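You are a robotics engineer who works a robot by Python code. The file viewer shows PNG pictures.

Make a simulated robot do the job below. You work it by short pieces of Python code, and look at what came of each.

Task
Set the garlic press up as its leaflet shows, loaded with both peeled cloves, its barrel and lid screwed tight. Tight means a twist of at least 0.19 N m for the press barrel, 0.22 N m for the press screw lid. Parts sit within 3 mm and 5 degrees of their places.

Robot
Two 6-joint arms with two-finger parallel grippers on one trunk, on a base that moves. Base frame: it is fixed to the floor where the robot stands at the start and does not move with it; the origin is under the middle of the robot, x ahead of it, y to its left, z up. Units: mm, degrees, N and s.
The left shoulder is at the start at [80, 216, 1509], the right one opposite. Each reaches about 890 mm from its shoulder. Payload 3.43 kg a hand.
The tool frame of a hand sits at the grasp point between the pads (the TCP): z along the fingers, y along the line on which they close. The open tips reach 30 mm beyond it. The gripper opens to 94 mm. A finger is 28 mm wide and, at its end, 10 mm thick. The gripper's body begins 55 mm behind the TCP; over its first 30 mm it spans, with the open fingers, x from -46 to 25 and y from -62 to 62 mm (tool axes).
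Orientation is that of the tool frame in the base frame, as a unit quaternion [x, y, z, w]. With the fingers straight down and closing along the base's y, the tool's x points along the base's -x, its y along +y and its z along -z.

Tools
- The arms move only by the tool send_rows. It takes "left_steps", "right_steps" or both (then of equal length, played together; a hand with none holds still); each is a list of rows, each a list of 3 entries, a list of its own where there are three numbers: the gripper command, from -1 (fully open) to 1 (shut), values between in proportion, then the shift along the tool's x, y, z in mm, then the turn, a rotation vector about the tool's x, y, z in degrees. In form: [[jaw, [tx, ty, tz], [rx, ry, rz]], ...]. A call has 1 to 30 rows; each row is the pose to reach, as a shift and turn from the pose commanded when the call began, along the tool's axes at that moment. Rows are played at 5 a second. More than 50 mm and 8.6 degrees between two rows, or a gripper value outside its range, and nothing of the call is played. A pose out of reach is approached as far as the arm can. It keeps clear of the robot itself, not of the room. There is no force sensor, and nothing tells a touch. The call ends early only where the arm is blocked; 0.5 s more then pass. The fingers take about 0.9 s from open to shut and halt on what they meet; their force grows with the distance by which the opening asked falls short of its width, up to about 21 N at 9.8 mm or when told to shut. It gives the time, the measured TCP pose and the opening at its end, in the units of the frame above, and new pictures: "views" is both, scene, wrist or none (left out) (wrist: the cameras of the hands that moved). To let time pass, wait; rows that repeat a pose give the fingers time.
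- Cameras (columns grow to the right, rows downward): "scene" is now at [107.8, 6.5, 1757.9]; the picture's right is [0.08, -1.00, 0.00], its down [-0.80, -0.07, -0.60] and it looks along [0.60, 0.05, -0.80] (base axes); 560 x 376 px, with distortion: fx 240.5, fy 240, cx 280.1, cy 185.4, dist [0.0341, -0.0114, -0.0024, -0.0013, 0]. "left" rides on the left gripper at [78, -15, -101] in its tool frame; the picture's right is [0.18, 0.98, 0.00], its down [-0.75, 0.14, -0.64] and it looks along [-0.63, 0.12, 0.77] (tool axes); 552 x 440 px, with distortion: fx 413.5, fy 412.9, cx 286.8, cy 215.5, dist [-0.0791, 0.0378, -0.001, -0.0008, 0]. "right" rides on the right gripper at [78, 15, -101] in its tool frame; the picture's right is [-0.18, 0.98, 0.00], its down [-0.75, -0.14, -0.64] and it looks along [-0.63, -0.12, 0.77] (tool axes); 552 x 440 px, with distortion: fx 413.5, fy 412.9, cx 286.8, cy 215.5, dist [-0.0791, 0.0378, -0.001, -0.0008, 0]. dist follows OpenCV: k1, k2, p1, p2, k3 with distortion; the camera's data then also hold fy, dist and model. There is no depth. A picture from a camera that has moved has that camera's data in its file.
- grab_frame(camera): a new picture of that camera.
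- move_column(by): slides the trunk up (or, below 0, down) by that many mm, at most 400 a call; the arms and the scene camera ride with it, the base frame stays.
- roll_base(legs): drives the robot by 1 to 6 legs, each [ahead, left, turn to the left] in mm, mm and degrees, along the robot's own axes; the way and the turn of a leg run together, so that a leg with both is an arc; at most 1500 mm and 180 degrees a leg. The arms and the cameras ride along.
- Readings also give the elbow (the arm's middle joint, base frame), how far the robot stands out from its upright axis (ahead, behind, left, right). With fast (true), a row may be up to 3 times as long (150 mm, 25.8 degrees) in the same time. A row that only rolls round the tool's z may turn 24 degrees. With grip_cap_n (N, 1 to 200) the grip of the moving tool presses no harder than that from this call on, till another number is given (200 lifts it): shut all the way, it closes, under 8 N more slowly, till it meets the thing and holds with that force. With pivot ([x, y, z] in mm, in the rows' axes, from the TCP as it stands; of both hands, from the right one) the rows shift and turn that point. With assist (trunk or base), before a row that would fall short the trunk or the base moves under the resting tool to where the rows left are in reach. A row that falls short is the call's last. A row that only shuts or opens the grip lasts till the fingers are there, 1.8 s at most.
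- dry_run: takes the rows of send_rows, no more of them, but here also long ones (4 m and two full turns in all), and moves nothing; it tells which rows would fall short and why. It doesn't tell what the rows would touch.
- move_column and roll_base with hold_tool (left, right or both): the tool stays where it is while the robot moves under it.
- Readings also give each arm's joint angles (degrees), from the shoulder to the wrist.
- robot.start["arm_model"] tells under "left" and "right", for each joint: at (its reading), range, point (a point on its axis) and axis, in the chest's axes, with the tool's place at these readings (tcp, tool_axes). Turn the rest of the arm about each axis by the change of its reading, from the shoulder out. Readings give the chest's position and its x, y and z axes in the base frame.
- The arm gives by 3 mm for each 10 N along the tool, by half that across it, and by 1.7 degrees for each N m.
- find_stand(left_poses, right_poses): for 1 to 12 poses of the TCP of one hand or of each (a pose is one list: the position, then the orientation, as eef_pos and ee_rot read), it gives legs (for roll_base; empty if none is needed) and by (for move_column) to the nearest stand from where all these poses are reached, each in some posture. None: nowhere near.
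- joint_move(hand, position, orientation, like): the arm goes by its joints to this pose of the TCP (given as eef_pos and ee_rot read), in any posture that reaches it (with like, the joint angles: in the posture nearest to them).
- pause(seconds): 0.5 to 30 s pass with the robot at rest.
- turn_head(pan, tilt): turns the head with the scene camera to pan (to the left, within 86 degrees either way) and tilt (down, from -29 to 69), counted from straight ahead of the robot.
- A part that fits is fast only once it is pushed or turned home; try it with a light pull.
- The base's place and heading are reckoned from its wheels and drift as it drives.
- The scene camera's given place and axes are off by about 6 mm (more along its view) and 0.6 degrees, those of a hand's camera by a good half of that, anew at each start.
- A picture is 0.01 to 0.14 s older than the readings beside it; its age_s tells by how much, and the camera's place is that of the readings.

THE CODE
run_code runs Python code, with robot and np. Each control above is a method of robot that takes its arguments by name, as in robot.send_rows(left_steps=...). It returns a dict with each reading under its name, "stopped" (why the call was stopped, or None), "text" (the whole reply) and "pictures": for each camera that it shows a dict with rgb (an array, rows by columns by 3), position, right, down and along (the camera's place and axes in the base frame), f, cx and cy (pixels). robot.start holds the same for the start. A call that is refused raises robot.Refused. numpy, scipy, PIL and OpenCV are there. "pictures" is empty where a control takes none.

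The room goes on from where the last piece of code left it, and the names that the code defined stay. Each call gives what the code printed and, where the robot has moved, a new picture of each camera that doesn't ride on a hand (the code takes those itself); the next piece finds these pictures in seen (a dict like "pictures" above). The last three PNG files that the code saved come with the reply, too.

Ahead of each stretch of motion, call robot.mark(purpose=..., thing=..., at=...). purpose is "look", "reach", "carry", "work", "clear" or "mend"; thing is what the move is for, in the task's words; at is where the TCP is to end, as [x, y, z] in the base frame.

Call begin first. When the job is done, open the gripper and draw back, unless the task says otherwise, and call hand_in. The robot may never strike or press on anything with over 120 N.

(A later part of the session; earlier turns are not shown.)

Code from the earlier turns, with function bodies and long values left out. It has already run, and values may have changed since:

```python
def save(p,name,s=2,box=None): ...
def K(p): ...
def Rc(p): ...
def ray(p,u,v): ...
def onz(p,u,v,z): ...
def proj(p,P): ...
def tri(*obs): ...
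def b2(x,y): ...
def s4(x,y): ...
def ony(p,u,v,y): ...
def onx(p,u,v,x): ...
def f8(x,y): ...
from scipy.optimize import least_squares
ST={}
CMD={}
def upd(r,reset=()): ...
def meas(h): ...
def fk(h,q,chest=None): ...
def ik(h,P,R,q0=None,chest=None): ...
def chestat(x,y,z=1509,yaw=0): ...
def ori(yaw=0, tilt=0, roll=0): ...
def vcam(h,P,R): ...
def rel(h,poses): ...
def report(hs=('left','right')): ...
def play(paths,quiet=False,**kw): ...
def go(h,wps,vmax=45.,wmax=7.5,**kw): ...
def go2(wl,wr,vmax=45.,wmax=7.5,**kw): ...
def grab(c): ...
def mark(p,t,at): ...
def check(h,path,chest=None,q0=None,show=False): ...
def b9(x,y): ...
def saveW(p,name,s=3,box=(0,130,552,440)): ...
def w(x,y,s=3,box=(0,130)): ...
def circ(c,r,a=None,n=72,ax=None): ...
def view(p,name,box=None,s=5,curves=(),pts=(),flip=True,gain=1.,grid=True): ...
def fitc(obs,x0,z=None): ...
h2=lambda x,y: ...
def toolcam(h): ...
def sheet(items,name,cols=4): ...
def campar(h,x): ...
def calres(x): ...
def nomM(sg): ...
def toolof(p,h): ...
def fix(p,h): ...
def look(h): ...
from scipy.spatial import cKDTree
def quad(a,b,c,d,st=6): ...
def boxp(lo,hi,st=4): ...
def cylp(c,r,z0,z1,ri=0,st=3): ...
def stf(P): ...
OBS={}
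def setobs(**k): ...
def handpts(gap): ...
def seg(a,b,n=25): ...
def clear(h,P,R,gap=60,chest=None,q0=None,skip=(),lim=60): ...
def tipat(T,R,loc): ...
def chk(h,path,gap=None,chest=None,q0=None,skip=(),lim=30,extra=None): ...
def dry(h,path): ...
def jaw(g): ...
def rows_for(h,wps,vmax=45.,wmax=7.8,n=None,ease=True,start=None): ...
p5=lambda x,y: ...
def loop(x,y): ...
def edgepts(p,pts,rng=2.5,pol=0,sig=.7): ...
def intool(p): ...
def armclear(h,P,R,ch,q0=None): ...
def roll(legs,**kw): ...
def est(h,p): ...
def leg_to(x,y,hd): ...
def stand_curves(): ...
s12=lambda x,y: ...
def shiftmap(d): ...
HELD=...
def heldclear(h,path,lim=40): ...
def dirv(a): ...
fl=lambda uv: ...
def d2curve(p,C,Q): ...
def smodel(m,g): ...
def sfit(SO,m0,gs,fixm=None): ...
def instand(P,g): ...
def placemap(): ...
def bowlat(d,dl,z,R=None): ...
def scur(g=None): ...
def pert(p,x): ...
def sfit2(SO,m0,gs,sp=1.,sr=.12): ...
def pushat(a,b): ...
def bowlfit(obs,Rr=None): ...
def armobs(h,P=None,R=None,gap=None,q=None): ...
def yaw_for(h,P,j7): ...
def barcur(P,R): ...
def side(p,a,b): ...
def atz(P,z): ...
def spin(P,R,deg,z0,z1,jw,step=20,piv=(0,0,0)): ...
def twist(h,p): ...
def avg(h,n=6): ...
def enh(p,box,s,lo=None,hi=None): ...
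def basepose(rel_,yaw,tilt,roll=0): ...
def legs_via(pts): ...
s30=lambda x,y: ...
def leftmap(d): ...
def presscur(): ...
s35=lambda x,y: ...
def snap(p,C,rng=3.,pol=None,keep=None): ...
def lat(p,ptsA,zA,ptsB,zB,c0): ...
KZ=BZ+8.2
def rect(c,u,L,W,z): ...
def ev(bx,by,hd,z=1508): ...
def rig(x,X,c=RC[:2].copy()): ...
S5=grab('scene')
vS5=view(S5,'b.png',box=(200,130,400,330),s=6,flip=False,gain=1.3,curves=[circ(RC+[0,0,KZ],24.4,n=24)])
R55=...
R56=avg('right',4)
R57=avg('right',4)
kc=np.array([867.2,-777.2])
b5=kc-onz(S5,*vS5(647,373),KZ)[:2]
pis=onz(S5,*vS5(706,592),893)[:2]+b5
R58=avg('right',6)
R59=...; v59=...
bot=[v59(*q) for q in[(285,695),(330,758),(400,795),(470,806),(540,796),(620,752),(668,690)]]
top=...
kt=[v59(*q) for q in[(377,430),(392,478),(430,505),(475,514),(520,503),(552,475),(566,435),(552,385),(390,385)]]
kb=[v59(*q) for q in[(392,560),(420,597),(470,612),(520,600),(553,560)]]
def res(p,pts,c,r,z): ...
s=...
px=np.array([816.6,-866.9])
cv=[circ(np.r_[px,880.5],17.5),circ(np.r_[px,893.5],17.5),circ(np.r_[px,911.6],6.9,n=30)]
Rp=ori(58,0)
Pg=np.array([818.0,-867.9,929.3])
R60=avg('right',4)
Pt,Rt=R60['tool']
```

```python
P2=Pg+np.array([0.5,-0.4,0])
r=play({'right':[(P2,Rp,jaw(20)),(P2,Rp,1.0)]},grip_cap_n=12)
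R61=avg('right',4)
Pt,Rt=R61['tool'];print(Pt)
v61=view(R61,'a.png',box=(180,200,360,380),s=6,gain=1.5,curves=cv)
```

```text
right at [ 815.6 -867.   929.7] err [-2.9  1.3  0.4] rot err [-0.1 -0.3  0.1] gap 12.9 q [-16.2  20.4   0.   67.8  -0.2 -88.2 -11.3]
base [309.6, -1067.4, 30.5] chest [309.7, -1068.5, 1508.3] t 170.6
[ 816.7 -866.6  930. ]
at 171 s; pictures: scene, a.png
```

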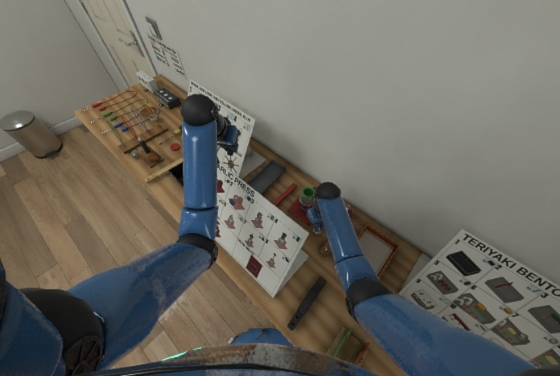

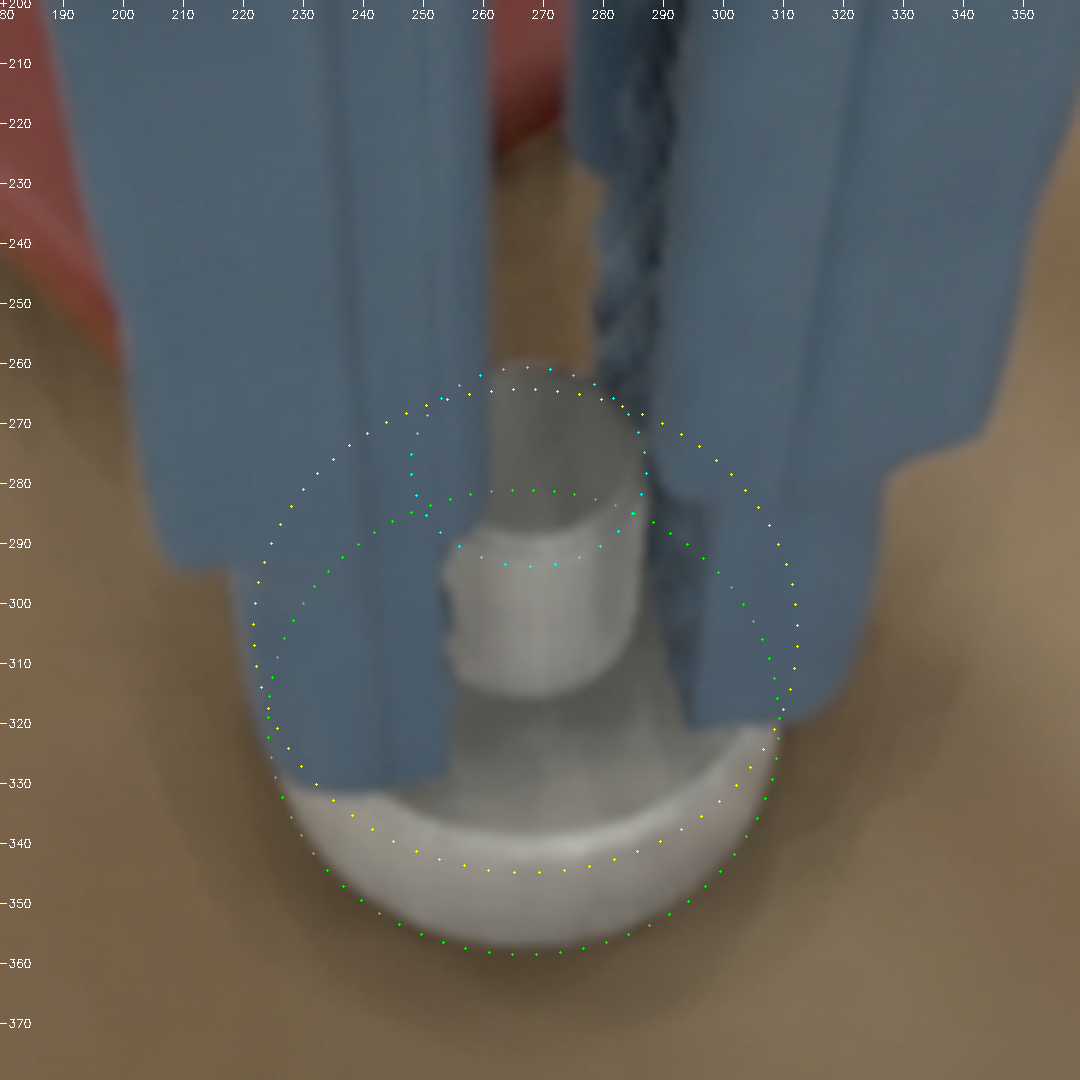

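```python
it=intool(R61)
botT=[v61(*q) for q in[(272,765),(300,822),(350,880),(430,928),(525,946),(620,928),(700,878),(755,805),(780,735)]]
ZP=49.3
for z in(48.3,49.3,50.3): print(fitc([(it,botT)],[0,0,17.5,z],z))
pc=fitc([(it,botT)],[0,0,17.5,ZP],ZP)[0]
HELD['right']=np.vstack([circ([pc[0],pc[1],z],17.5,n=36) for z in(36,49.5)])
P,R=CMD['right'];Ri=ori(28,0)
A=np.r_[kc,KZ+ZP+9]-Ri.apply([pc[0],pc[1],0])+np.array([2.6,-2.0,-0.5])
wp=[(atz(P,1000),ori(54,0),1.0),([826,-853,1062],ori(46,0),1.0),([A[0]-6,A[1]-12,1078],ori(32,0),1.0),(A,Ri,1.0,20)]
path=rows_for('right',wp)
chk('right',path,gap=13,lim=30);heldclear('right',path);ok=dry('right',path)
if ok:
    mark('carry','piston',atz(A,1037))
    r=play({'right':path})
    R62=avg('right',4);Pt,Rt=R62['tool'];print(Pt)
    v62=view(R62,'a.png',box=(180,240,360,420),s=6,gain=1.5,curves=[circ(np.r_[kc,KZ],24.2),Rt.apply(circ([pc[0],pc[1],ZP],pc[2]))+Pt])
```

```text
(array([ 0.2,  0.1, 17.5, 48.3]), 0.12)
(array([-0.3,  0. , 17.6, 49.3]), 0.12)
(array([-0.8, -0.1, 17.7, 50.3]), 0.12)
right 7 rows; ik 0 qmin [ -18.3   20.1    0.    59.7    0.  -109.6  -10.4] qmax [-15.8  39.5   0.   85.3   0.  -92.6  20.7] [(8, 'fing-piston'), (28, 'fing-basket')]
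held {'plate': 20, 'piston': 6, 'barrel': 17, 'basket': 8}
every row is in reach
right at [ 869.1 -777.4 1063.3] err [-0.4  2.   1. ] rot err [-0.1  0.2 -0.1] gap 12.9 q [-18.6  39.7   0.   59.6   0.1 -99.4  21.2]
base [309.5, -1067.5, 30.5] chest [309.7, -1069.2, 1508.3] t 172.5
[ 869.2 -777.8 1062.6]
at 172 s; pictures: scene, a.png
```

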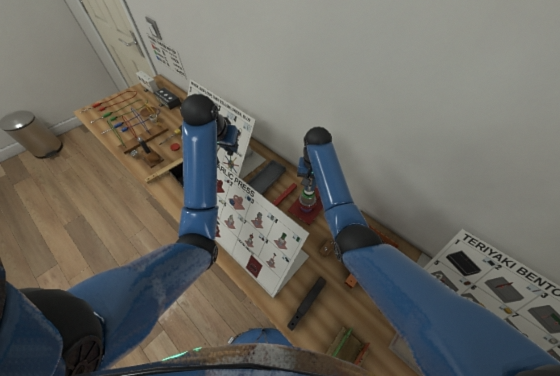

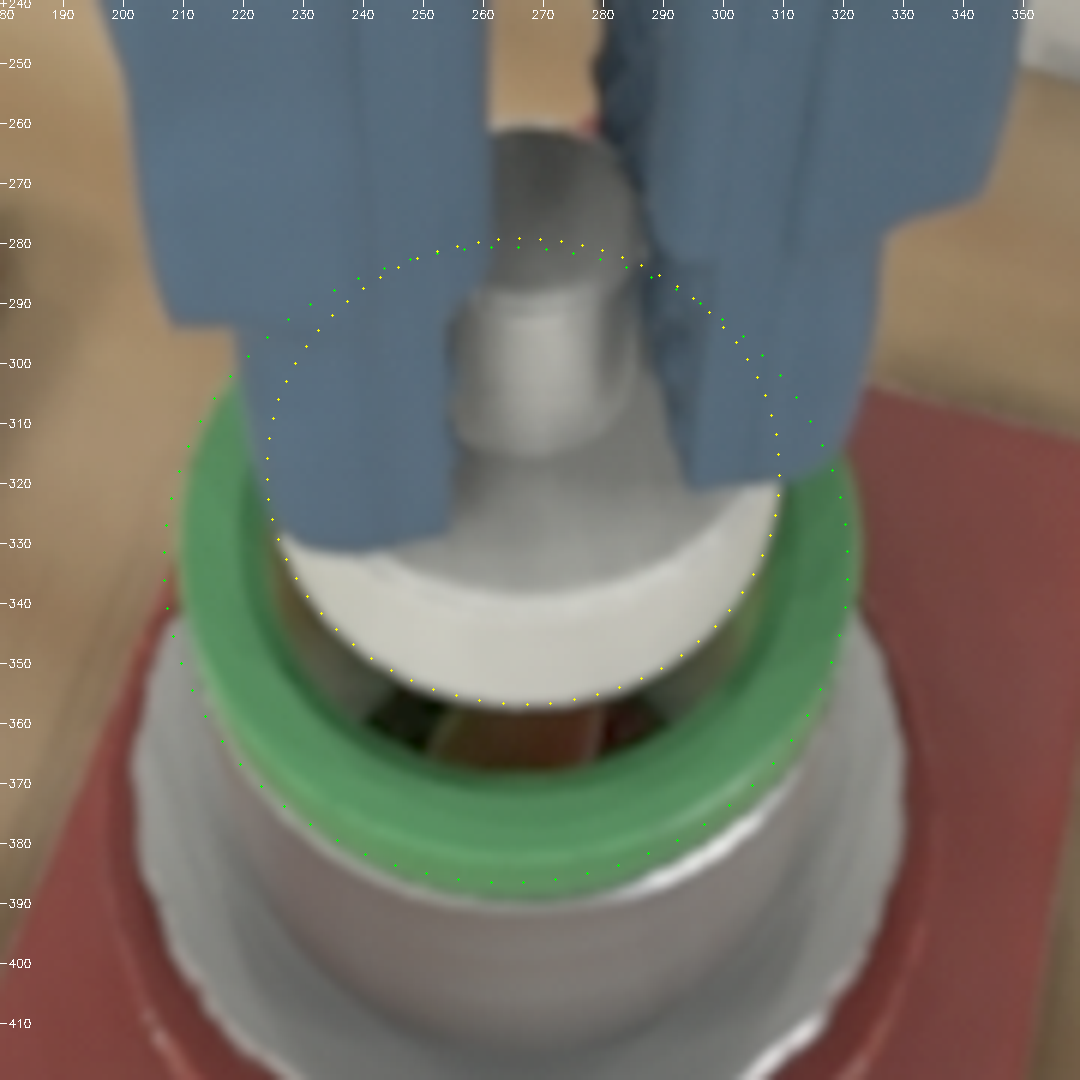

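```python
outer=[v62(*q) for q in[(236,380),(201,440),(181,530),(186,610),(300,790),(400,840),(520,858),(640,838),(750,773),(858,590),(863,530),(845,460)]]
cham=[v62(*q) for q in[(244,560),(262,640),(310,715),(400,772),(520,795),(630,772),(715,715),(773,630),(792,550)]]
botP=[v62(*q) for q in[(282,545),(305,590),(350,640),(430,690),(525,707),(620,690),(700,640),(755,572),(781,500)]]
zb=Pt[2]-ZP
for dz in(-1,0,1):
    a=fitc([(R62,botP)],[*kc,17.5,zb],zb);b=fitc([(R62,outer)],[*kc,24,KZ],KZ+dz);c_=fitc([(R62,cham)],[*kc,19,KZ],KZ+dz)
    print(dz,a,b,c_,'d',b[0][:2]-a[0][:2],c_[0][:2]-a[0][:2])
print(CMD['right'][0],meas('right')[0],fk('right',ST['right_joint angles'])[0])
```

```text
-1 (array([ 869.3, -777.9,   17.5, 1013.3]), 0.1) (array([ 869.2, -777.7,   24.3, 1003.5]), 0.19) (array([ 868.9, -777.4,   19.7, 1003.5]), 0.12) d [-0.1  0.2] [-0.4  0.5]
0 (array([ 869.3, -777.9,   17.5, 1013.3]), 0.1) (array([ 868.8, -777.8,   24.1, 1004.5]), 0.19) (array([ 868.4, -777.5,   19.5, 1004.5]), 0.12) d [-0.5  0.1] [-0.9  0.4]
1 (array([ 869.3, -777.9,   17.5, 1013.3]), 0.1) (array([ 868.3, -777.9,   24. , 1005.5]), 0.18) (array([ 868. , -777.7,   19.4, 1005.5]), 0.12) d [-1. -0.] [-1.4  0.2]
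[ 869.5 -779.4 1062.3] [ 869.1 -777.4 1063.3] [ 867.  -777.3 1063.3]
at 172 s; pictures: none, as the robot has not moved
```

```python
P,R=CMD['right'];P2=P+np.array([-0.4,0.2,0])
r=play({'right':[(atz(P2,1057.5),R,1.0),(atz(P2,1053),R,1.0),(atz(P2,1048),R,1.0)]})
R63=avg('right',4);Pt,Rt=R63['tool'];print(Pt)
v63=view(R63,'a.png',box=(180,240,360,420),s=5,gain=1.5,curves=[circ(np.r_[kc,KZ],24.2),Rt.apply(circ([pc[0],pc[1],ZP],pc[2]))+Pt])
```

```text
right at [ 867.7 -776.8 1047.7] err [-1.4  2.4 -0.3] rot err [-0.1  0.2 -0.1] gap 12.9 q [-18.6  39.4   0.   57.6   0.1 -97.2  21.1]
base [309.6, -1067.4, 30.5] chest [311.0, -1067.8, 1509.6] t 173.5
[ 867.3 -776.8 1048.1]
at 174 s; pictures: scene, a.png
```

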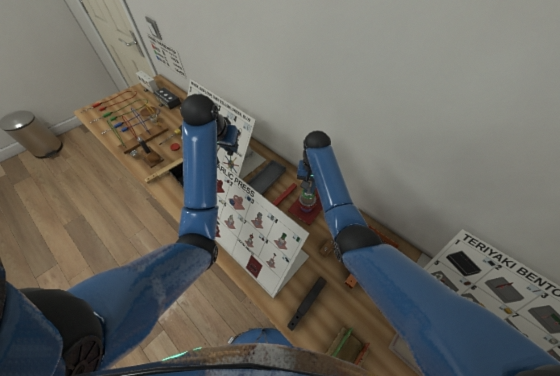

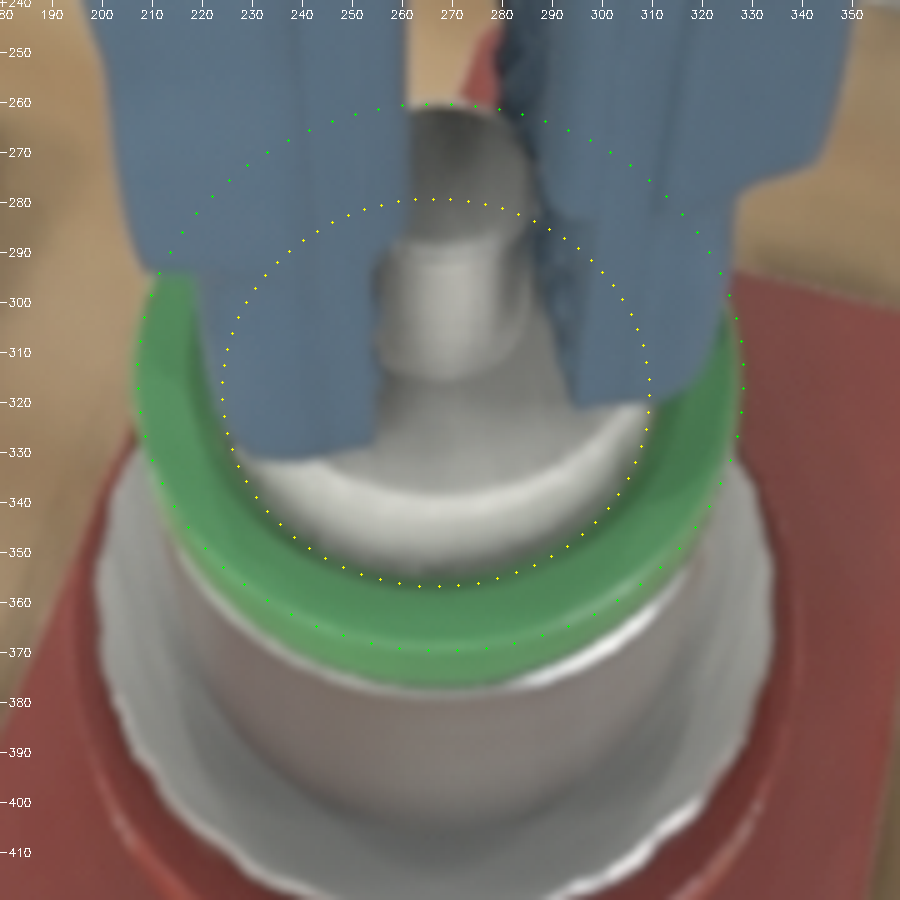

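```python
P,R=CMD['right'];P2=atz(P+np.array([0.3,0,0]),1037)
r=play({'right':[(atz(P2,1042),R,1.0),(P2,R,1.0)]},quiet=True)
mark('clear','piston',P2)
r=play({'right':[(P2,R,jaw(26))]})
R64=avg('right',4);Pt,Rt=R64['tool'];print(Pt)
v64=view(R64,'a.png',box=(180,230,360,410),s=5,gain=1.8,curves=[circ(np.r_[kc,KZ],24.2)])
```

```text
right at [ 867.8 -777.7 1038.3] err [-1.6  1.5  1.3] rot err [-0.1  0.2 -0.1] gap 25.8 q [-18.5  39.6   0.   55.3   0.1 -95.   21. ]
base [309.6, -1067.4, 30.5] chest [310.9, -1068.0, 1509.6] t 175.1
[ 869.2 -777.1 1037.5]
at 175 s; pictures: scene, a.png
```

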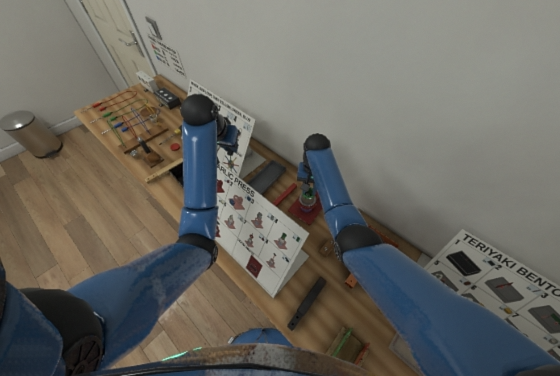

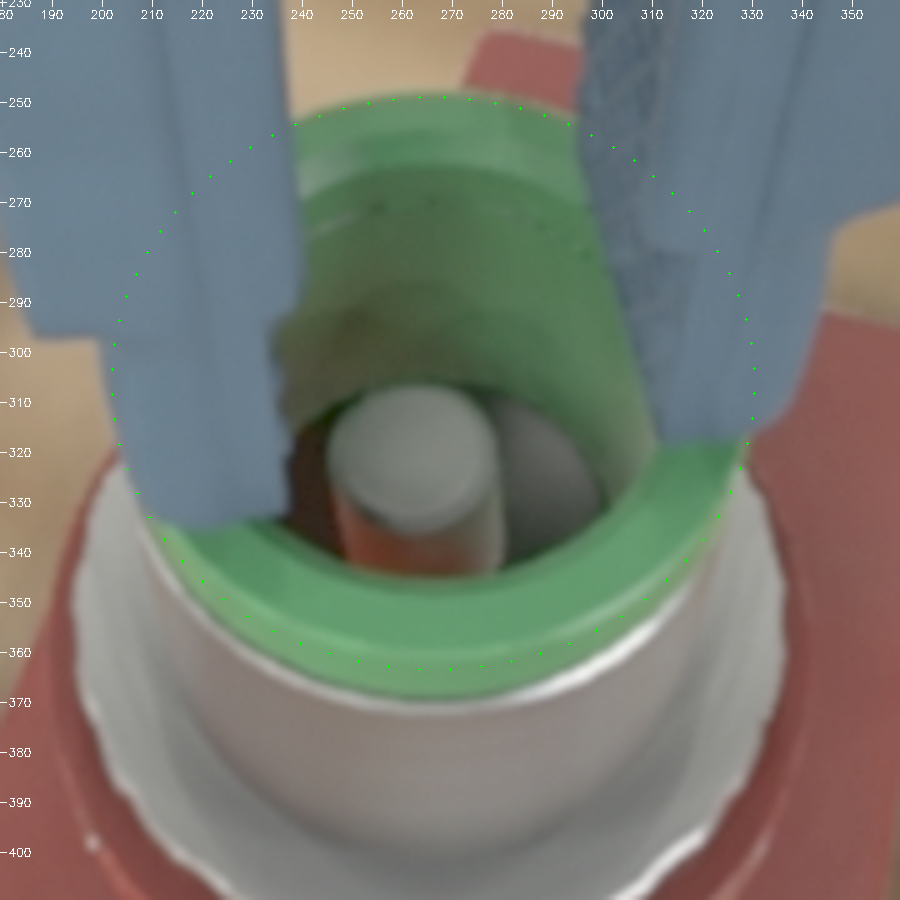

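```python
R64=avg('right',12);Pt,Rt=R64['tool']
v64=view(R64,'a.png',box=(225,295,315,355),s=14,gain=2.2)
```

```text
at 175 s; pictures: a.png
```

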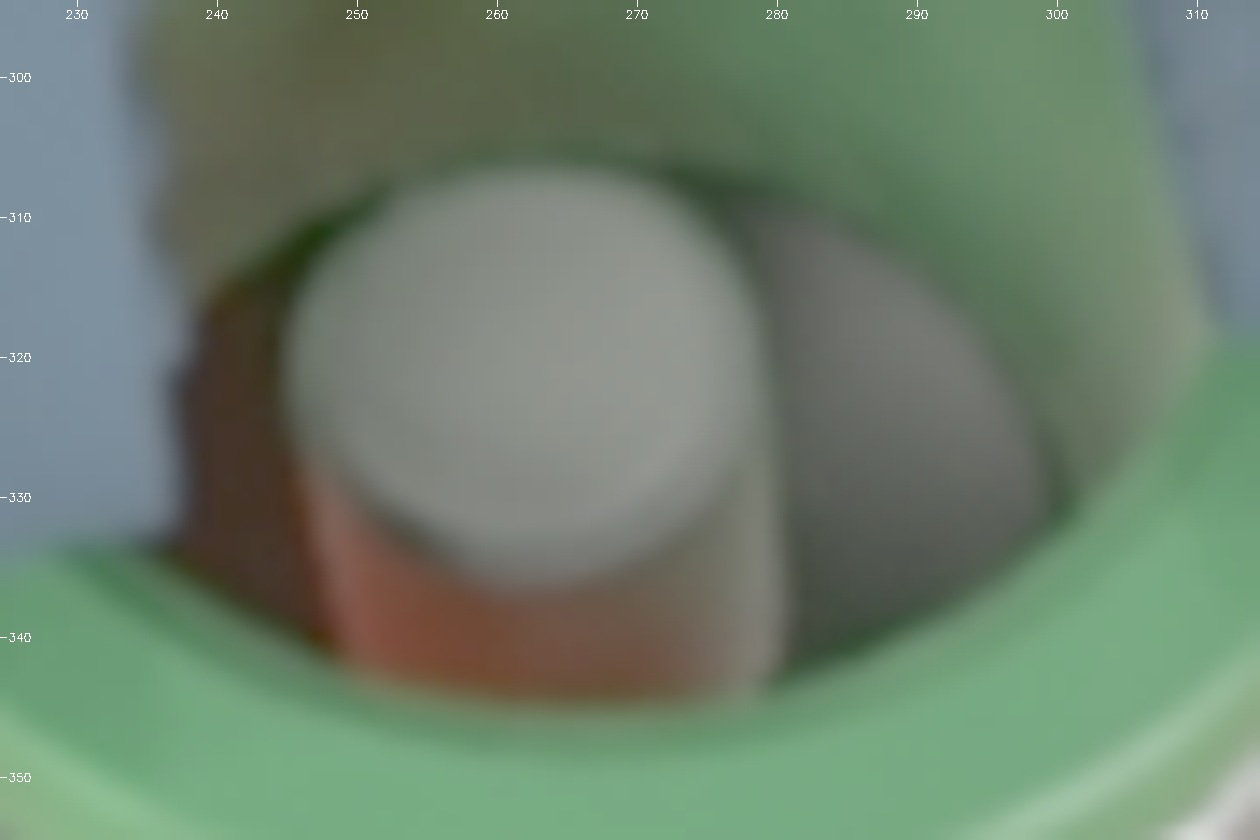

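```python
ktop=[v64(*q) for q in[(281,370),(295,305),(340,240),(400,200),(470,172),(550,162),(630,172),(700,215),(750,290),(765,360),(690,520),(620,570),(535,593),(440,568),(350,495)]]
kside=[v64(*q) for q in[(290,450),(305,520),(322,600),(335,655),(770,400),(780,480),(788,560),(790,620)]]
dtop=[v64(*q) for q in[(800,205),(880,245),(950,305),(1010,385),(1055,480),(205,305),(260,268)]]
rim=snap(R64,circ(np.r_[kc,KZ],24.2,n=120),rng=3,keep=lambda q:(q[1]<256 and 242<q[0]<290) or (q[1]>322 and q[0]>325))
vv=view(R64,'t.png',box=(180,230,360,410),s=5)
rim=[vv(*q) for q in[(296,118),(360,97),(430,90),(500,97),(572,118),(748,440),(735,485),(165,540),(300,632),(430,655),(560,630),(660,570)]]
rc=fitc([(R64,rim)],[*kc,24,KZ],KZ);print(rc)
def pist_res(p,x,ktop,kside,dtop):
    c=np.array(x[:3]);ax=np.array([np.tan(np.radians(x[3])),np.tan(np.radians(x[4])),1]);ax/=np.linalg.norm(ax);out=[]
    for pts,h,r_ in((ktop,30.7,6.8),(dtop,12.7,17.3)):
        cc=c+ax*(h-6.5)
        for q in pts:
            o,d=ray(p,*q);X=o+d*((cc-o)@ax)/(d@ax);out.append(np.linalg.norm(X-cc)-r_)
    for q in kside:
        o,d=ray(p,*q);n=np.cross(d,ax);n/=np.linalg.norm(n);out.append(abs((c-o)@n)-6.8)
    return np.array(out)
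for w in(0.05,0.3,1.):
    s=least_squares(lambda x:np.r_[pist_res(R64,x,ktop,kside,dtop),w*(x[:2]-rc[0][:2])],[*rc[0][:2],962,0,0]);print(w,s.x,s.x[:2]-rc[0][:2],'bottom',s.x[2]-6.5-KZ,np.std(s.fun))
```

```text
(array([ 867.9, -777. ,   24.2, 1004.5]), 0.25)
0.05 [ 863.7 -778.   968.2    2.3    3.9] [-4.3 -1.1] bottom -42.76215070883654 0.25030564371498487
0.3 [ 865.3 -777.6  965.3    1.6    3.8] [-2.6 -0.6] bottom -45.70605171260377 0.2999751857034497
1.0 [ 867.4 -777.   961.7    0.7    3.9] [-0.5 -0. ] bottom -49.34809577491228 0.32165520988703067
at 175 s; pictures: t.png
```

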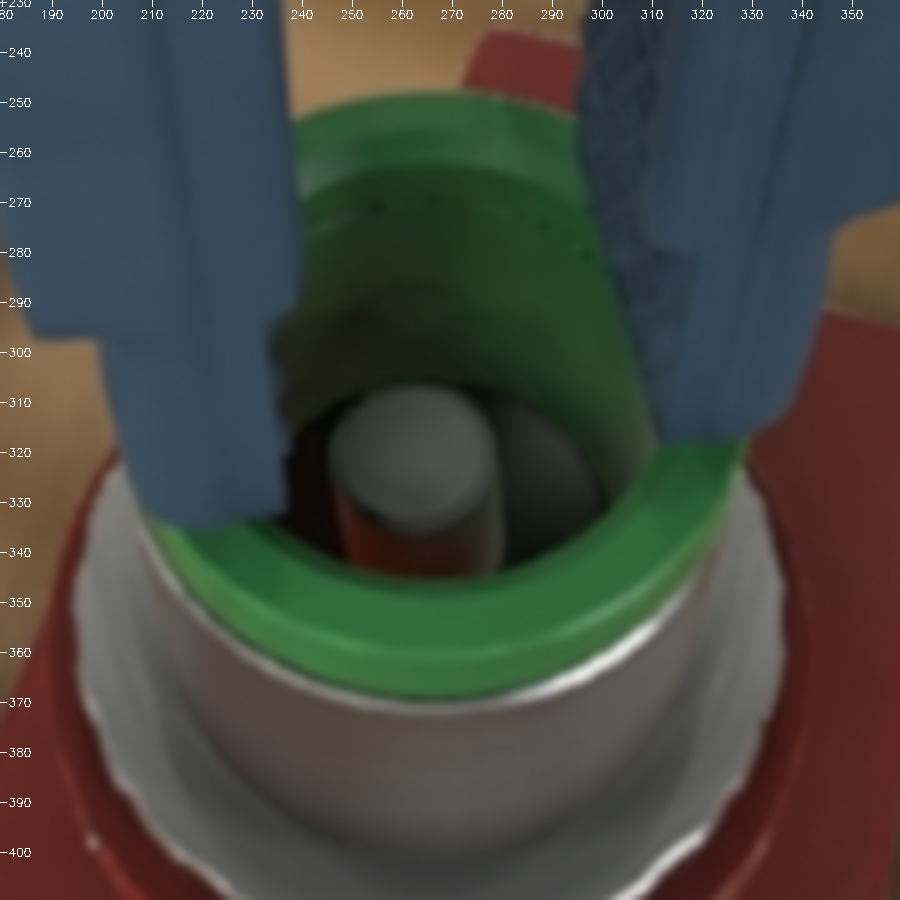

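```python
A=np.array([880.,-792.,1068.])
mark('clear','piston',A)
r=go('right',[(A,ori(4,0),jaw(60))],grip_cap_n=200)
R65=avg('right',12);Pt,Rt=R65['tool'];print(Pt)
u0=fl(proj(R65,np.r_[kc,990])[0]);print(u0)
bx=(int(u0[0])-60,int(u0[1])-70,int(u0[0])+60,min(440,int(u0[1])+45))
v65=view(R65,'a.png',box=bx,s=10,gain=2.2)
```

```text
right at [ 879.1 -790.2 1067.8] err [-0.9  1.8 -0.2] rot err [0.1 0.1 0.1] gap 59.5 q [ -16.8   39.     0.    62.     0.2 -101.    43.2]
base [309.6, -1067.4, 30.5] chest [310.9, -1068.1, 1509.6] t 176.6
[ 878.2 -791.6 1068. ]
[237.0, 371.0]
at 177 s; pictures: scene, a.png
```

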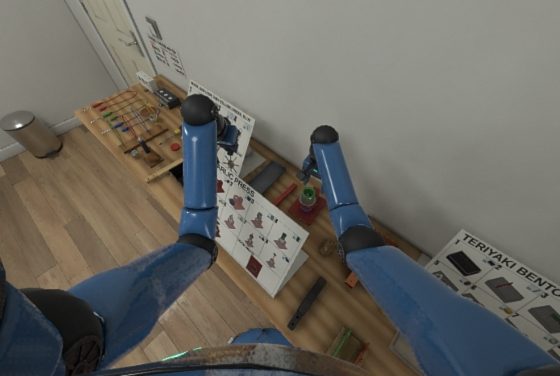

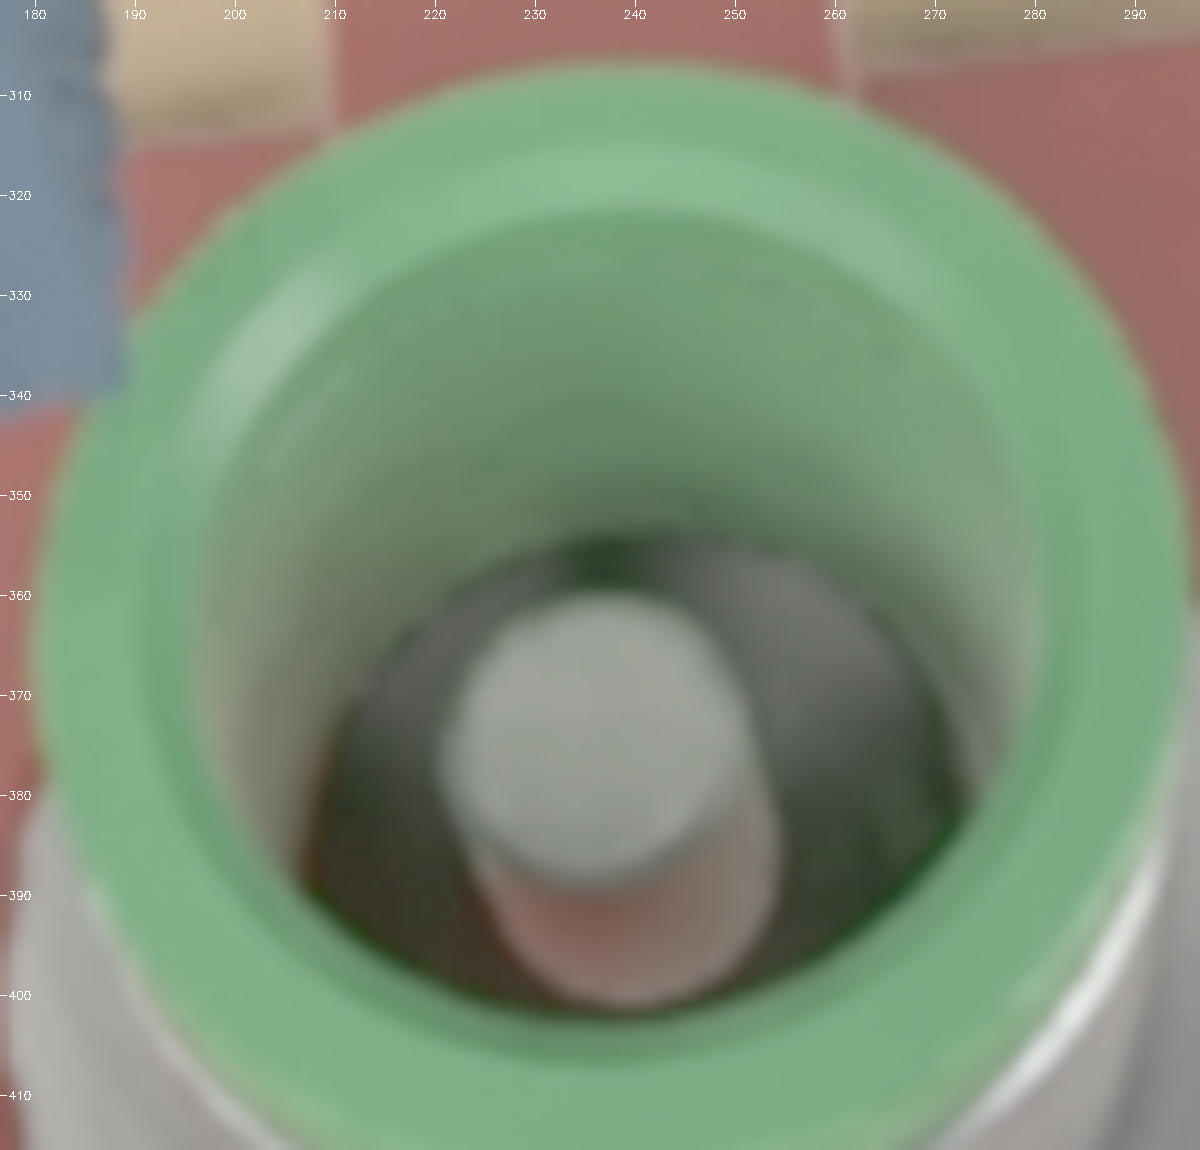

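```python
ktop2=[v65(*q) for q in[(439,755),(450,695),(485,642),(540,605),(600,591),(660,598),(710,632),(742,690),(715,830),(660,875),(590,895),(520,878),(468,830)]]
kside2=[v65(*q) for q in[(455,820),(472,870),(490,912),(755,730),(768,780),(779,830)]]
kbase2=[v65(*q) for q in[(510,950),(550,988),(625,1009),(700,990),(755,940),(778,875)]]
dtop2=[v65(*q) for q in[(365,680),(420,615),(480,568),(550,541),(660,527),(750,540),(820,575),(880,632),(930,705),(962,790)]]
rim2=[v65(*q) for q in[(135,322),(230,208),(330,135),(470,80),(630,60),(780,80),(900,128),(1030,225),(1120,345),(1175,480),(1190,580),(32,600),(30,700),(48,480)]]
rc2=fitc([(R65,rim2)],[*kc,24,KZ],KZ);print(rc2)
def pres(p,c,ax,circs,kside,rk=6.8):
    out=[]
    for pts,h,r_ in circs:
        cc=c+ax*h
        for q in pts:
            o,d=ray(p,*q);X=o+d*((cc-o)@ax)/(d@ax);out.append(np.linalg.norm(X-cc)-r_)
    for q in kside:
        o,d=ray(p,*q);n=np.cross(d,ax);n/=np.linalg.norm(n);out.append(abs((c-o)@n)-rk)
    return np.array(out)
def axof(a,b):
    ax=np.array([np.tan(np.radians(a)),np.tan(np.radians(b)),1]);return ax/np.linalg.norm(ax)
# upright reference: c = centre of the disc's top face
f=lambda x:pres(R59,np.array([x[0],x[1],893.7]),axof(0,0),[(kt,x[2],x[3]),(kb,0,x[3]),(top,x[5],x[4])],[],x[3])
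s0=least_squares(f,[*px,18,6.9,17.5,0]);print('ref',s0.x,np.std(s0.fun))
def f(x,hk,use=(1,1)):
    ax=axof(x[3],x[4]);o=[]
    if use[0]: o+=list(pres(R64,np.r_[rc[0][:2]+x[:2],x[2]],ax,[(ktop,hk,x[5]),(dtop,-.3,x[6])],kside,x[5]))
    if use[1]: o+=list(pres(R65,np.r_[rc2[0][:2]+x[:2],x[2]],ax,[(ktop2,hk,x[5]),(kbase2,0,x[5]),(dtop2,-.3,x[6])],kside2,x[5]))
    return np.r_[o,x[:2]-np.tan(np.radians(x[3:5]))*6.5]
for hk in(16.5,17.5,18.5):
  for use in((1,1),(0,1),(1,0)):
    s=least_squares(lambda x:f(x,hk,use),[0,0,968,0,3,6.8,17.3]);print(hk,use,s.x.round(2).tolist(),round(float(np.hypot(*s.x[3:5])),1),round(float(np.std(s.fun)),2))
```

```text
(array([ 867.3, -777.9,   24.4, 1004.5]), 0.11)
ref [ 816.6 -866.9   18.     6.9   17.6   -0.1] 0.19118813785320138
16.5 (1, 1) [0.06, 0.63, 968.36, 0.44, 3.69, 7.18, 16.71] 3.7 0.19
16.5 (0, 1) [-0.02, 0.69, 968.61, 0.22, 3.16, 7.19, 16.73] 3.2 0.17
16.5 (1, 0) [0.11, 0.57, 967.92, 1.13, 4.39, 7.21, 16.83] 4.5 0.18
17.5 (1, 1) [0.12, 0.62, 967.79, -0.36, 3.37, 7.14, 16.8] 3.4 0.2
17.5 (0, 1) [-0.11, 0.66, 968.68, -0.71, 2.98, 7.13, 16.71] 3.1 0.17
17.5 (1, 0) [0.02, 0.52, 967.54, 0.35, 3.98, 7.16, 16.96] 4.0 0.19
18.5 (1, 1) [0.17, 0.62, 967.25, -1.11, 3.08, 7.11, 16.88] 3.3 0.21
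18.5 (0, 1) [-0.2, 0.64, 968.75, -1.56, 2.81, 7.08, 16.69] 3.2 0.17
18.5 (1, 0) [-0.06, 0.47, 967.21, -0.4, 3.6, 7.12, 17.08] 3.6 0.2
at 177 s; pictures: none, as the robot has not moved
```

```python
lid=np.array([937.,-920.5])
cvl=[circ(np.r_[lid,880.5],29),circ(np.r_[lid,907],29),seg(np.r_[lid,907],np.r_[lid,965])]
for p in(R55,R58,R65,R62): print(fl(proj(p,[np.r_[lid,890],np.r_[lid,965]])))
pk=sheet([(R58,(350,170,490,350),4.6,cvl),(R65,(350,170,490,350),4.6,cvl),(R55,(370,170,510,350),4.6,cvl)],'a.png',cols=3)
```

```text
[[433.0, 293.0], [469.0, 236.0]]
[[402.0, 288.0], [431.0, 232.0]]
[[423.0, 306.0], [458.0, 249.0]]
[[491.0, 367.0], [549.0, 318.0]]
at 177 s; pictures: a.png
```

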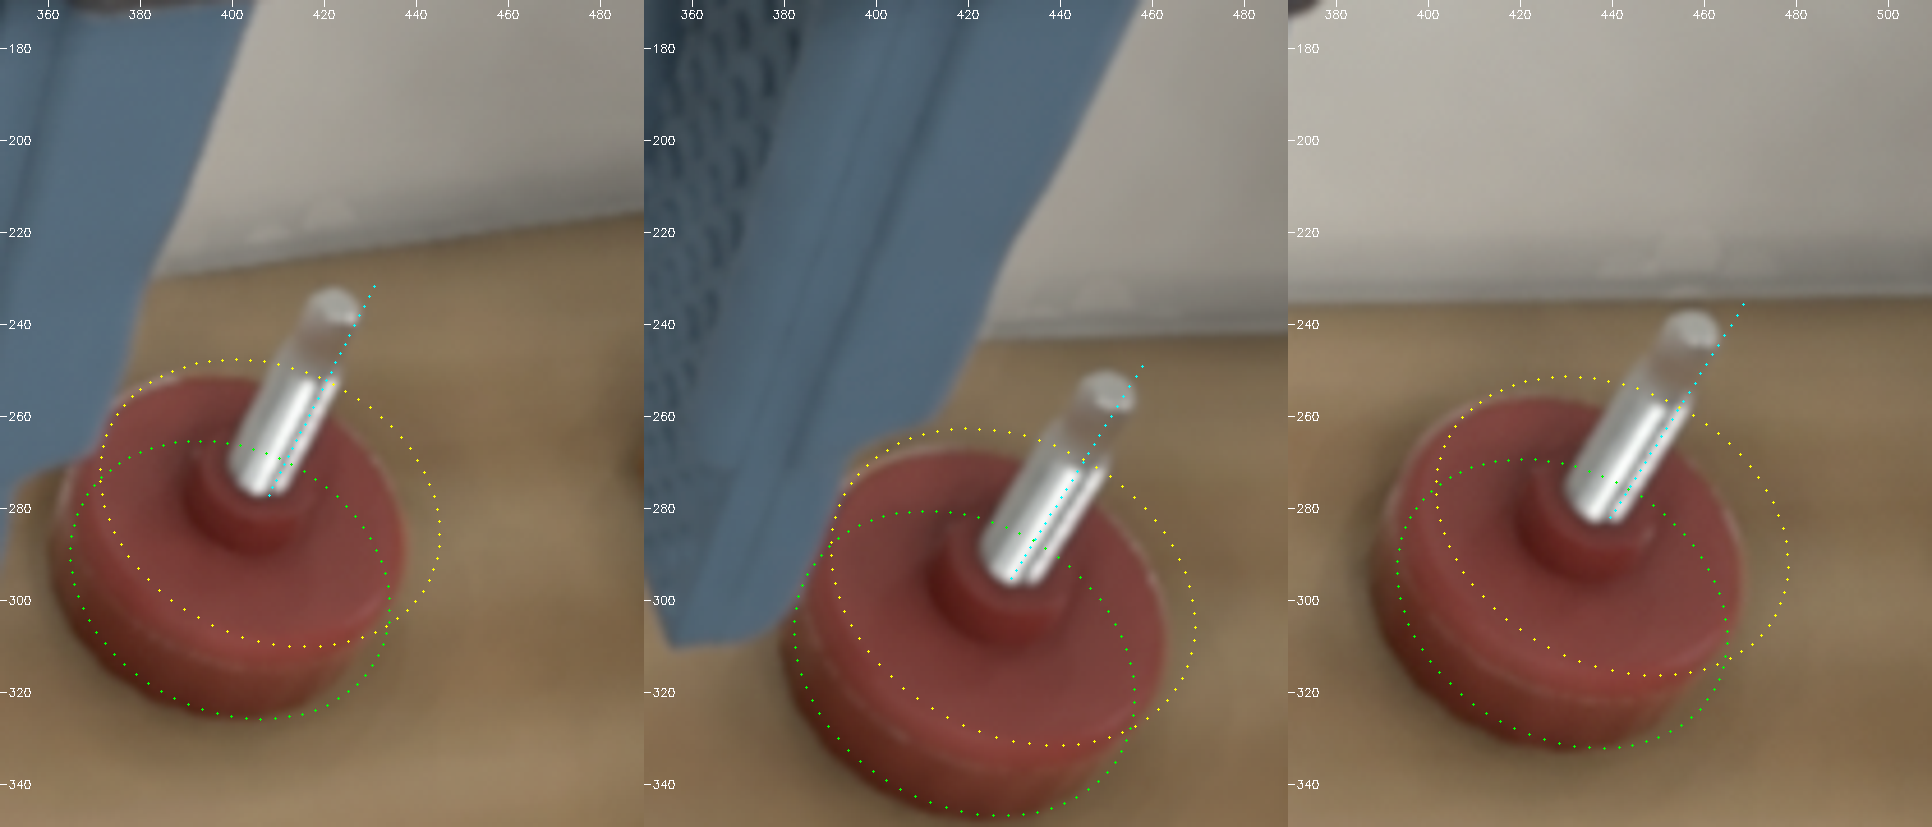

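```python
D=[(R58,[(50,545),(75,625),(130,680),(200,712),(260,721),(325,707),(370,665)],[(110,410),(160,381),(220,375),(260,382),(335,420),(385,480),(406,550)],(331,306)),
(R65,[(780,660),(810,735),(870,787),(940,813),(1000,819),(1070,803),(1120,760)],[(860,470),(910,450),(960,449),(1010,460),(1100,505),(1148,570),(1168,640)],(1105,391)),
(R55,[(1369,570),(1400,655),(1460,715),(1530,744),(1590,750),(1660,733),(1700,700)],[(1395,500),(1430,437),(1490,403),(1545,397),(1690,460),(1730,520),(1746,585)],(1690,330))]
for p,b,t,sp in D:
    b=[pk(*q) for q in b];t=[pk(*q) for q in t];sp=pk(*sp)
    s=least_squares(lambda x:np.r_[res(p,b,x[:2],x[2],880.5),res(p,t,x[:2],x[2],x[3]),onz(p,*sp,x[4])[:2]-x[:2]],[*lid,29,900,960]);print(s.x,np.std(s.fun))
# wall line from R55/R65
for p,q in((R55,[(1300,303),(1920,296)]),(R65,[(980,340),(1280,333)]),(R58,[(160,280),(640,212)])): print([onz(p,*pk(*x),880).round(1).tolist() for x in q])
W=OBS['wall'].data;print('map wall',W[np.abs(W[:,1]+920)<10][:,0].min())
```

```text
[ 939.3 -918.6   30.6  896.8  957. ] 0.7281506085389342
[ 937.8 -918.7   30.6  897.7  957.7] 0.44006637936984916
[ 938.  -917.    30.2  897.7  957.1] 0.525301082219529
[[1006.5, -891.2, 880.0], [996.2, -1018.9, 880.0]]
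[[1002.3, -947.6, 880.0], [997.1, -1008.3, 880.0]]
[[1003.9, -937.5, 880.0], [995.5, -1047.4, 880.0]]
map wall 1010.9755974662985
at 177 s; pictures: none, as the robot has not moved
```

```python
S6=dict(grab('scene'));S6['rgb']=np.mean([grab('scene')['rgb'].astype(float) for _ in range(6)],0).round().astype(np.uint8)
Pt,Rt=meas('right');F,B=handpts(60)
sh=np.r_[-b5,0]
def boxe(x0,x1,y0,y1,z):
    P=[(x0,y0,z),(x1,y0,z),(x1,y1,z),(x0,y1,z),(x0,y0,z)];return np.vstack([seg(P[i],P[i+1],14) for i in range(4)])
view(S6,'b.png',box=(280,110,370,210),s=11,flip=False,gain=1.5,curves=[Rt.apply(boxe(-46,25,-62,62,-55))+Pt+sh,Rt.apply(boxe(-46,25,-62,62,-85))+Pt+sh,Rt.apply(circ([0,0,-205],42,n=36))+Pt+sh,Rt.apply(circ([0,0,-135],42,n=36))+Pt+sh])
```

```text
at 177 s; pictures: b.png
```

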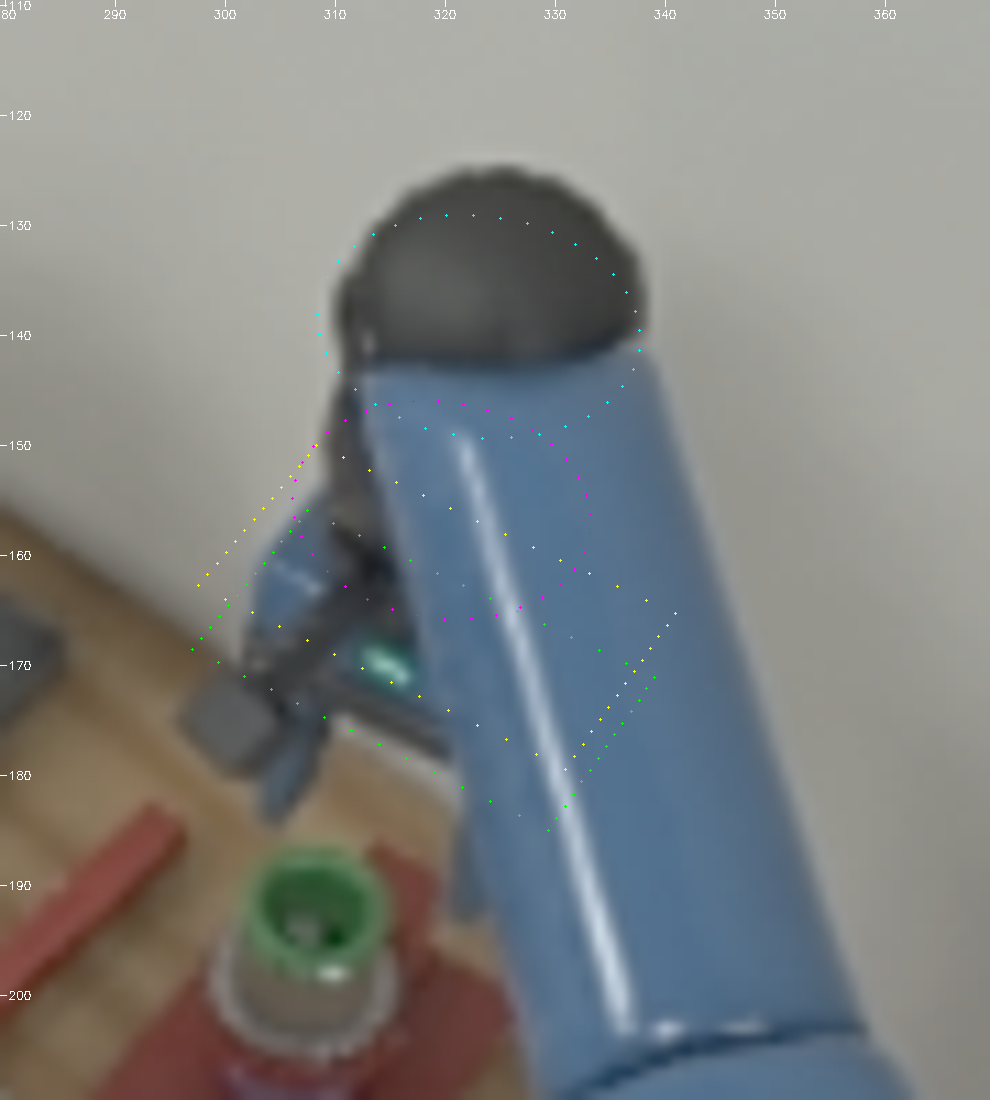

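```python
lid=np.array([938.3,-918.0])
OBS['wall']=cKDTree(np.array([[1004+(y+920)*np.tan(np.radians(4.6)),y,z] for y in np.arange(-1300,-500,8) for z in np.arange(880,1400,8)]))
OBS.pop('piston',None)
OBS['lid']=cKDTree(np.vstack([cylp(lid,30,880,899),cylp(lid,6,899,957)]))
Rl=ori(-4,0)
A=np.array([lid[0],lid[1]-1.5,968.])
wp=[([918,-880,1030],ori(-1,0),jaw(74)),([A[0]-2,A[1]+2,995],Rl,jaw(78)),(A,Rl,jaw(78),30)]
path=rows_for('right',wp)
chk('right',path+[(atz(A,913),Rl,jaw(78))],lim=40);ok=dry('right',path+[(atz(A,940),Rl,jaw(78)),(atz(A,913),Rl,jaw(78))])
if ok:
    mark('reach','press screw lid',atz(A,913))
    r=play({'right':path})
    R66=avg('right',6);Pt,Rt=R66['tool'];print(Pt)
    cvl=[circ(np.r_[lid,880.5],30),circ(np.r_[lid,898],30),seg(np.r_[lid,907],np.r_[lid,957])]
    v66=view(R66,'a.png',box=(160,200,380,430),s=5,gain=1.5,curves=cvl)
```

```text
right 7 rows; ik 0 qmin [ -14.7   30.9    0.    39.6   -0.  -101.2   37.2] qmax [ -2.8  37.    0.   66.8   0.  -75.   42.2] [(3, 'fing-table'), (8, 'fing-lid'), (11, 'body-lid'), (15, 'body-wall'), (17, 'fing-basket'), (24, 'fore-wall'), (24, 'neck-wall'), (25, 'fing-barrel'), (35, 'fing-pan'), (39, 'neck-lid')]
every row is in reach
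right at [ 936.9 -918.6  968.4] err [-1.4  0.9  0.4] rot err [ 0.   0.2 -0. ] gap 80.5 q [ -2.8  31.6   0.   56.8   0.1 -88.6  37.4]
base [309.6, -1067.4, 30.5] chest [310.7, -1068.0, 1509.6] t 178.3
[ 938.6 -919.1  967.1]
at 178 s; pictures: scene, a.png
```

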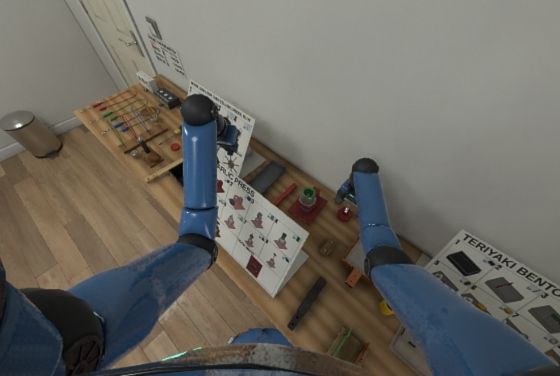

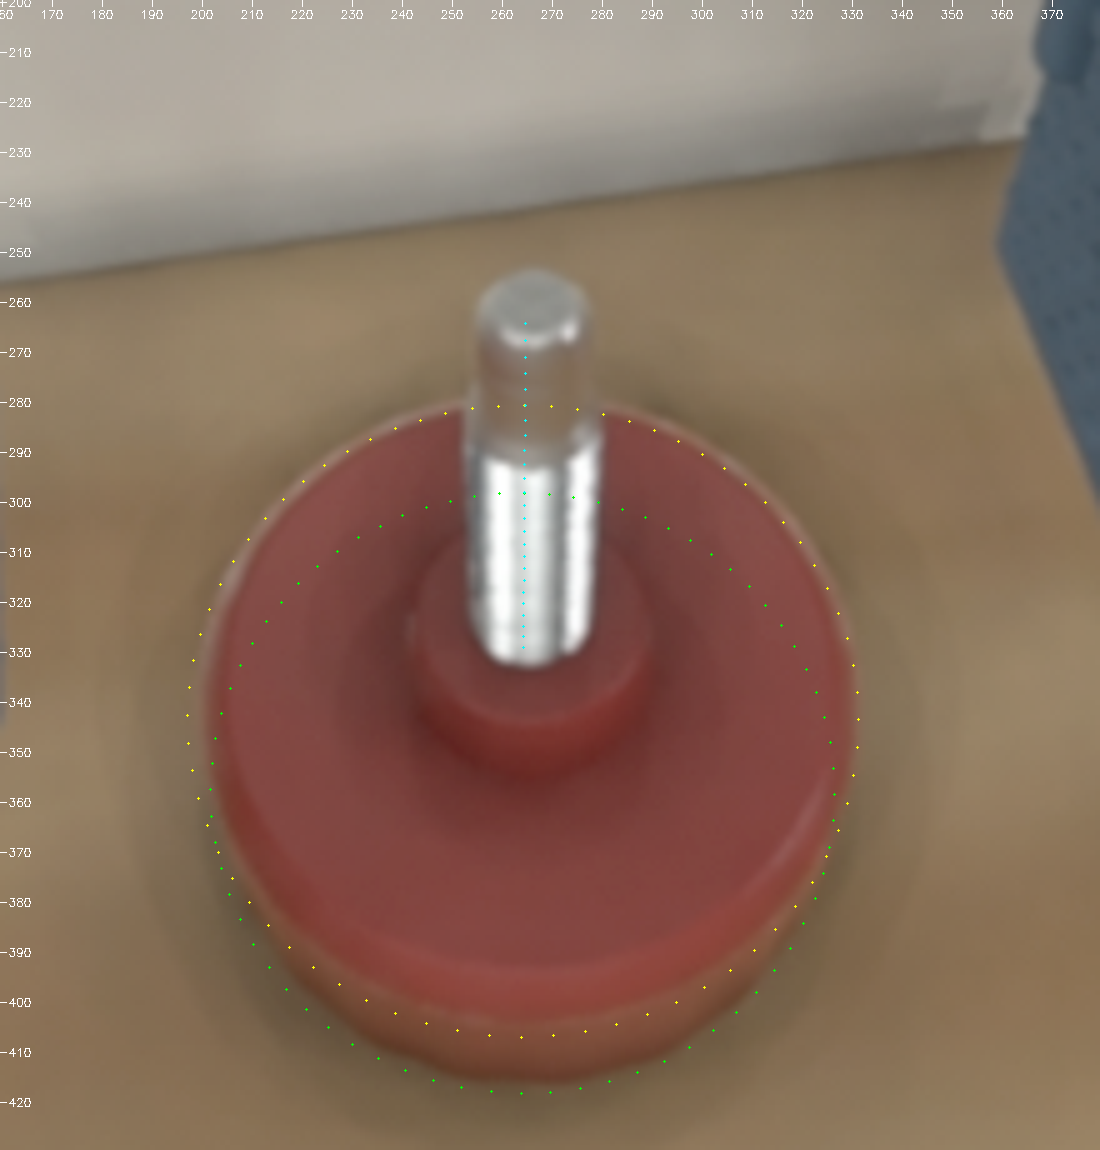

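```python
R66=avg('right',16);Pt,Rt=R66['tool']
v=view(R66,'a.png',box=(240,245,290,305),s=18,gain=1.0)
bot=[v66(*q) for q in[(232,880),(275,955),(345,1025),(440,1072),(525,1085),(620,1072),(710,1030),(780,965),(820,890)]]
top=[v66(*q) for q in[(207,690),(220,600),(265,515),(335,445),(420,405),(630,405),(720,450),(790,520),(838,600),(858,700),(850,790)]]
sp=v66(535,305)
s=least_squares(lambda x:np.r_[res(R66,bot,x[:2],x[2],880.5),res(R66,top,x[:2],x[2],x[3]),onz(R66,*sp,x[4])[:2]-x[:2]],[*lid,29,900,960]);print(s.x,np.std(s.fun))
print(Rt.inv().apply(np.r_[s.x[:2],880]-Pt), [onz(R66,*v66(*q),880).round(1).tolist() for q in[(10,280),(1010,140)]])
```

```text
[ 937.8 -918.5   29.1  902.3  959.6] 0.34204204653142606
[ 0.7  0.7 87.1] [[1008.7, -876.0, 880.0], [999.2, -994.7, 880.0]]
at 178 s; pictures: a.png
```

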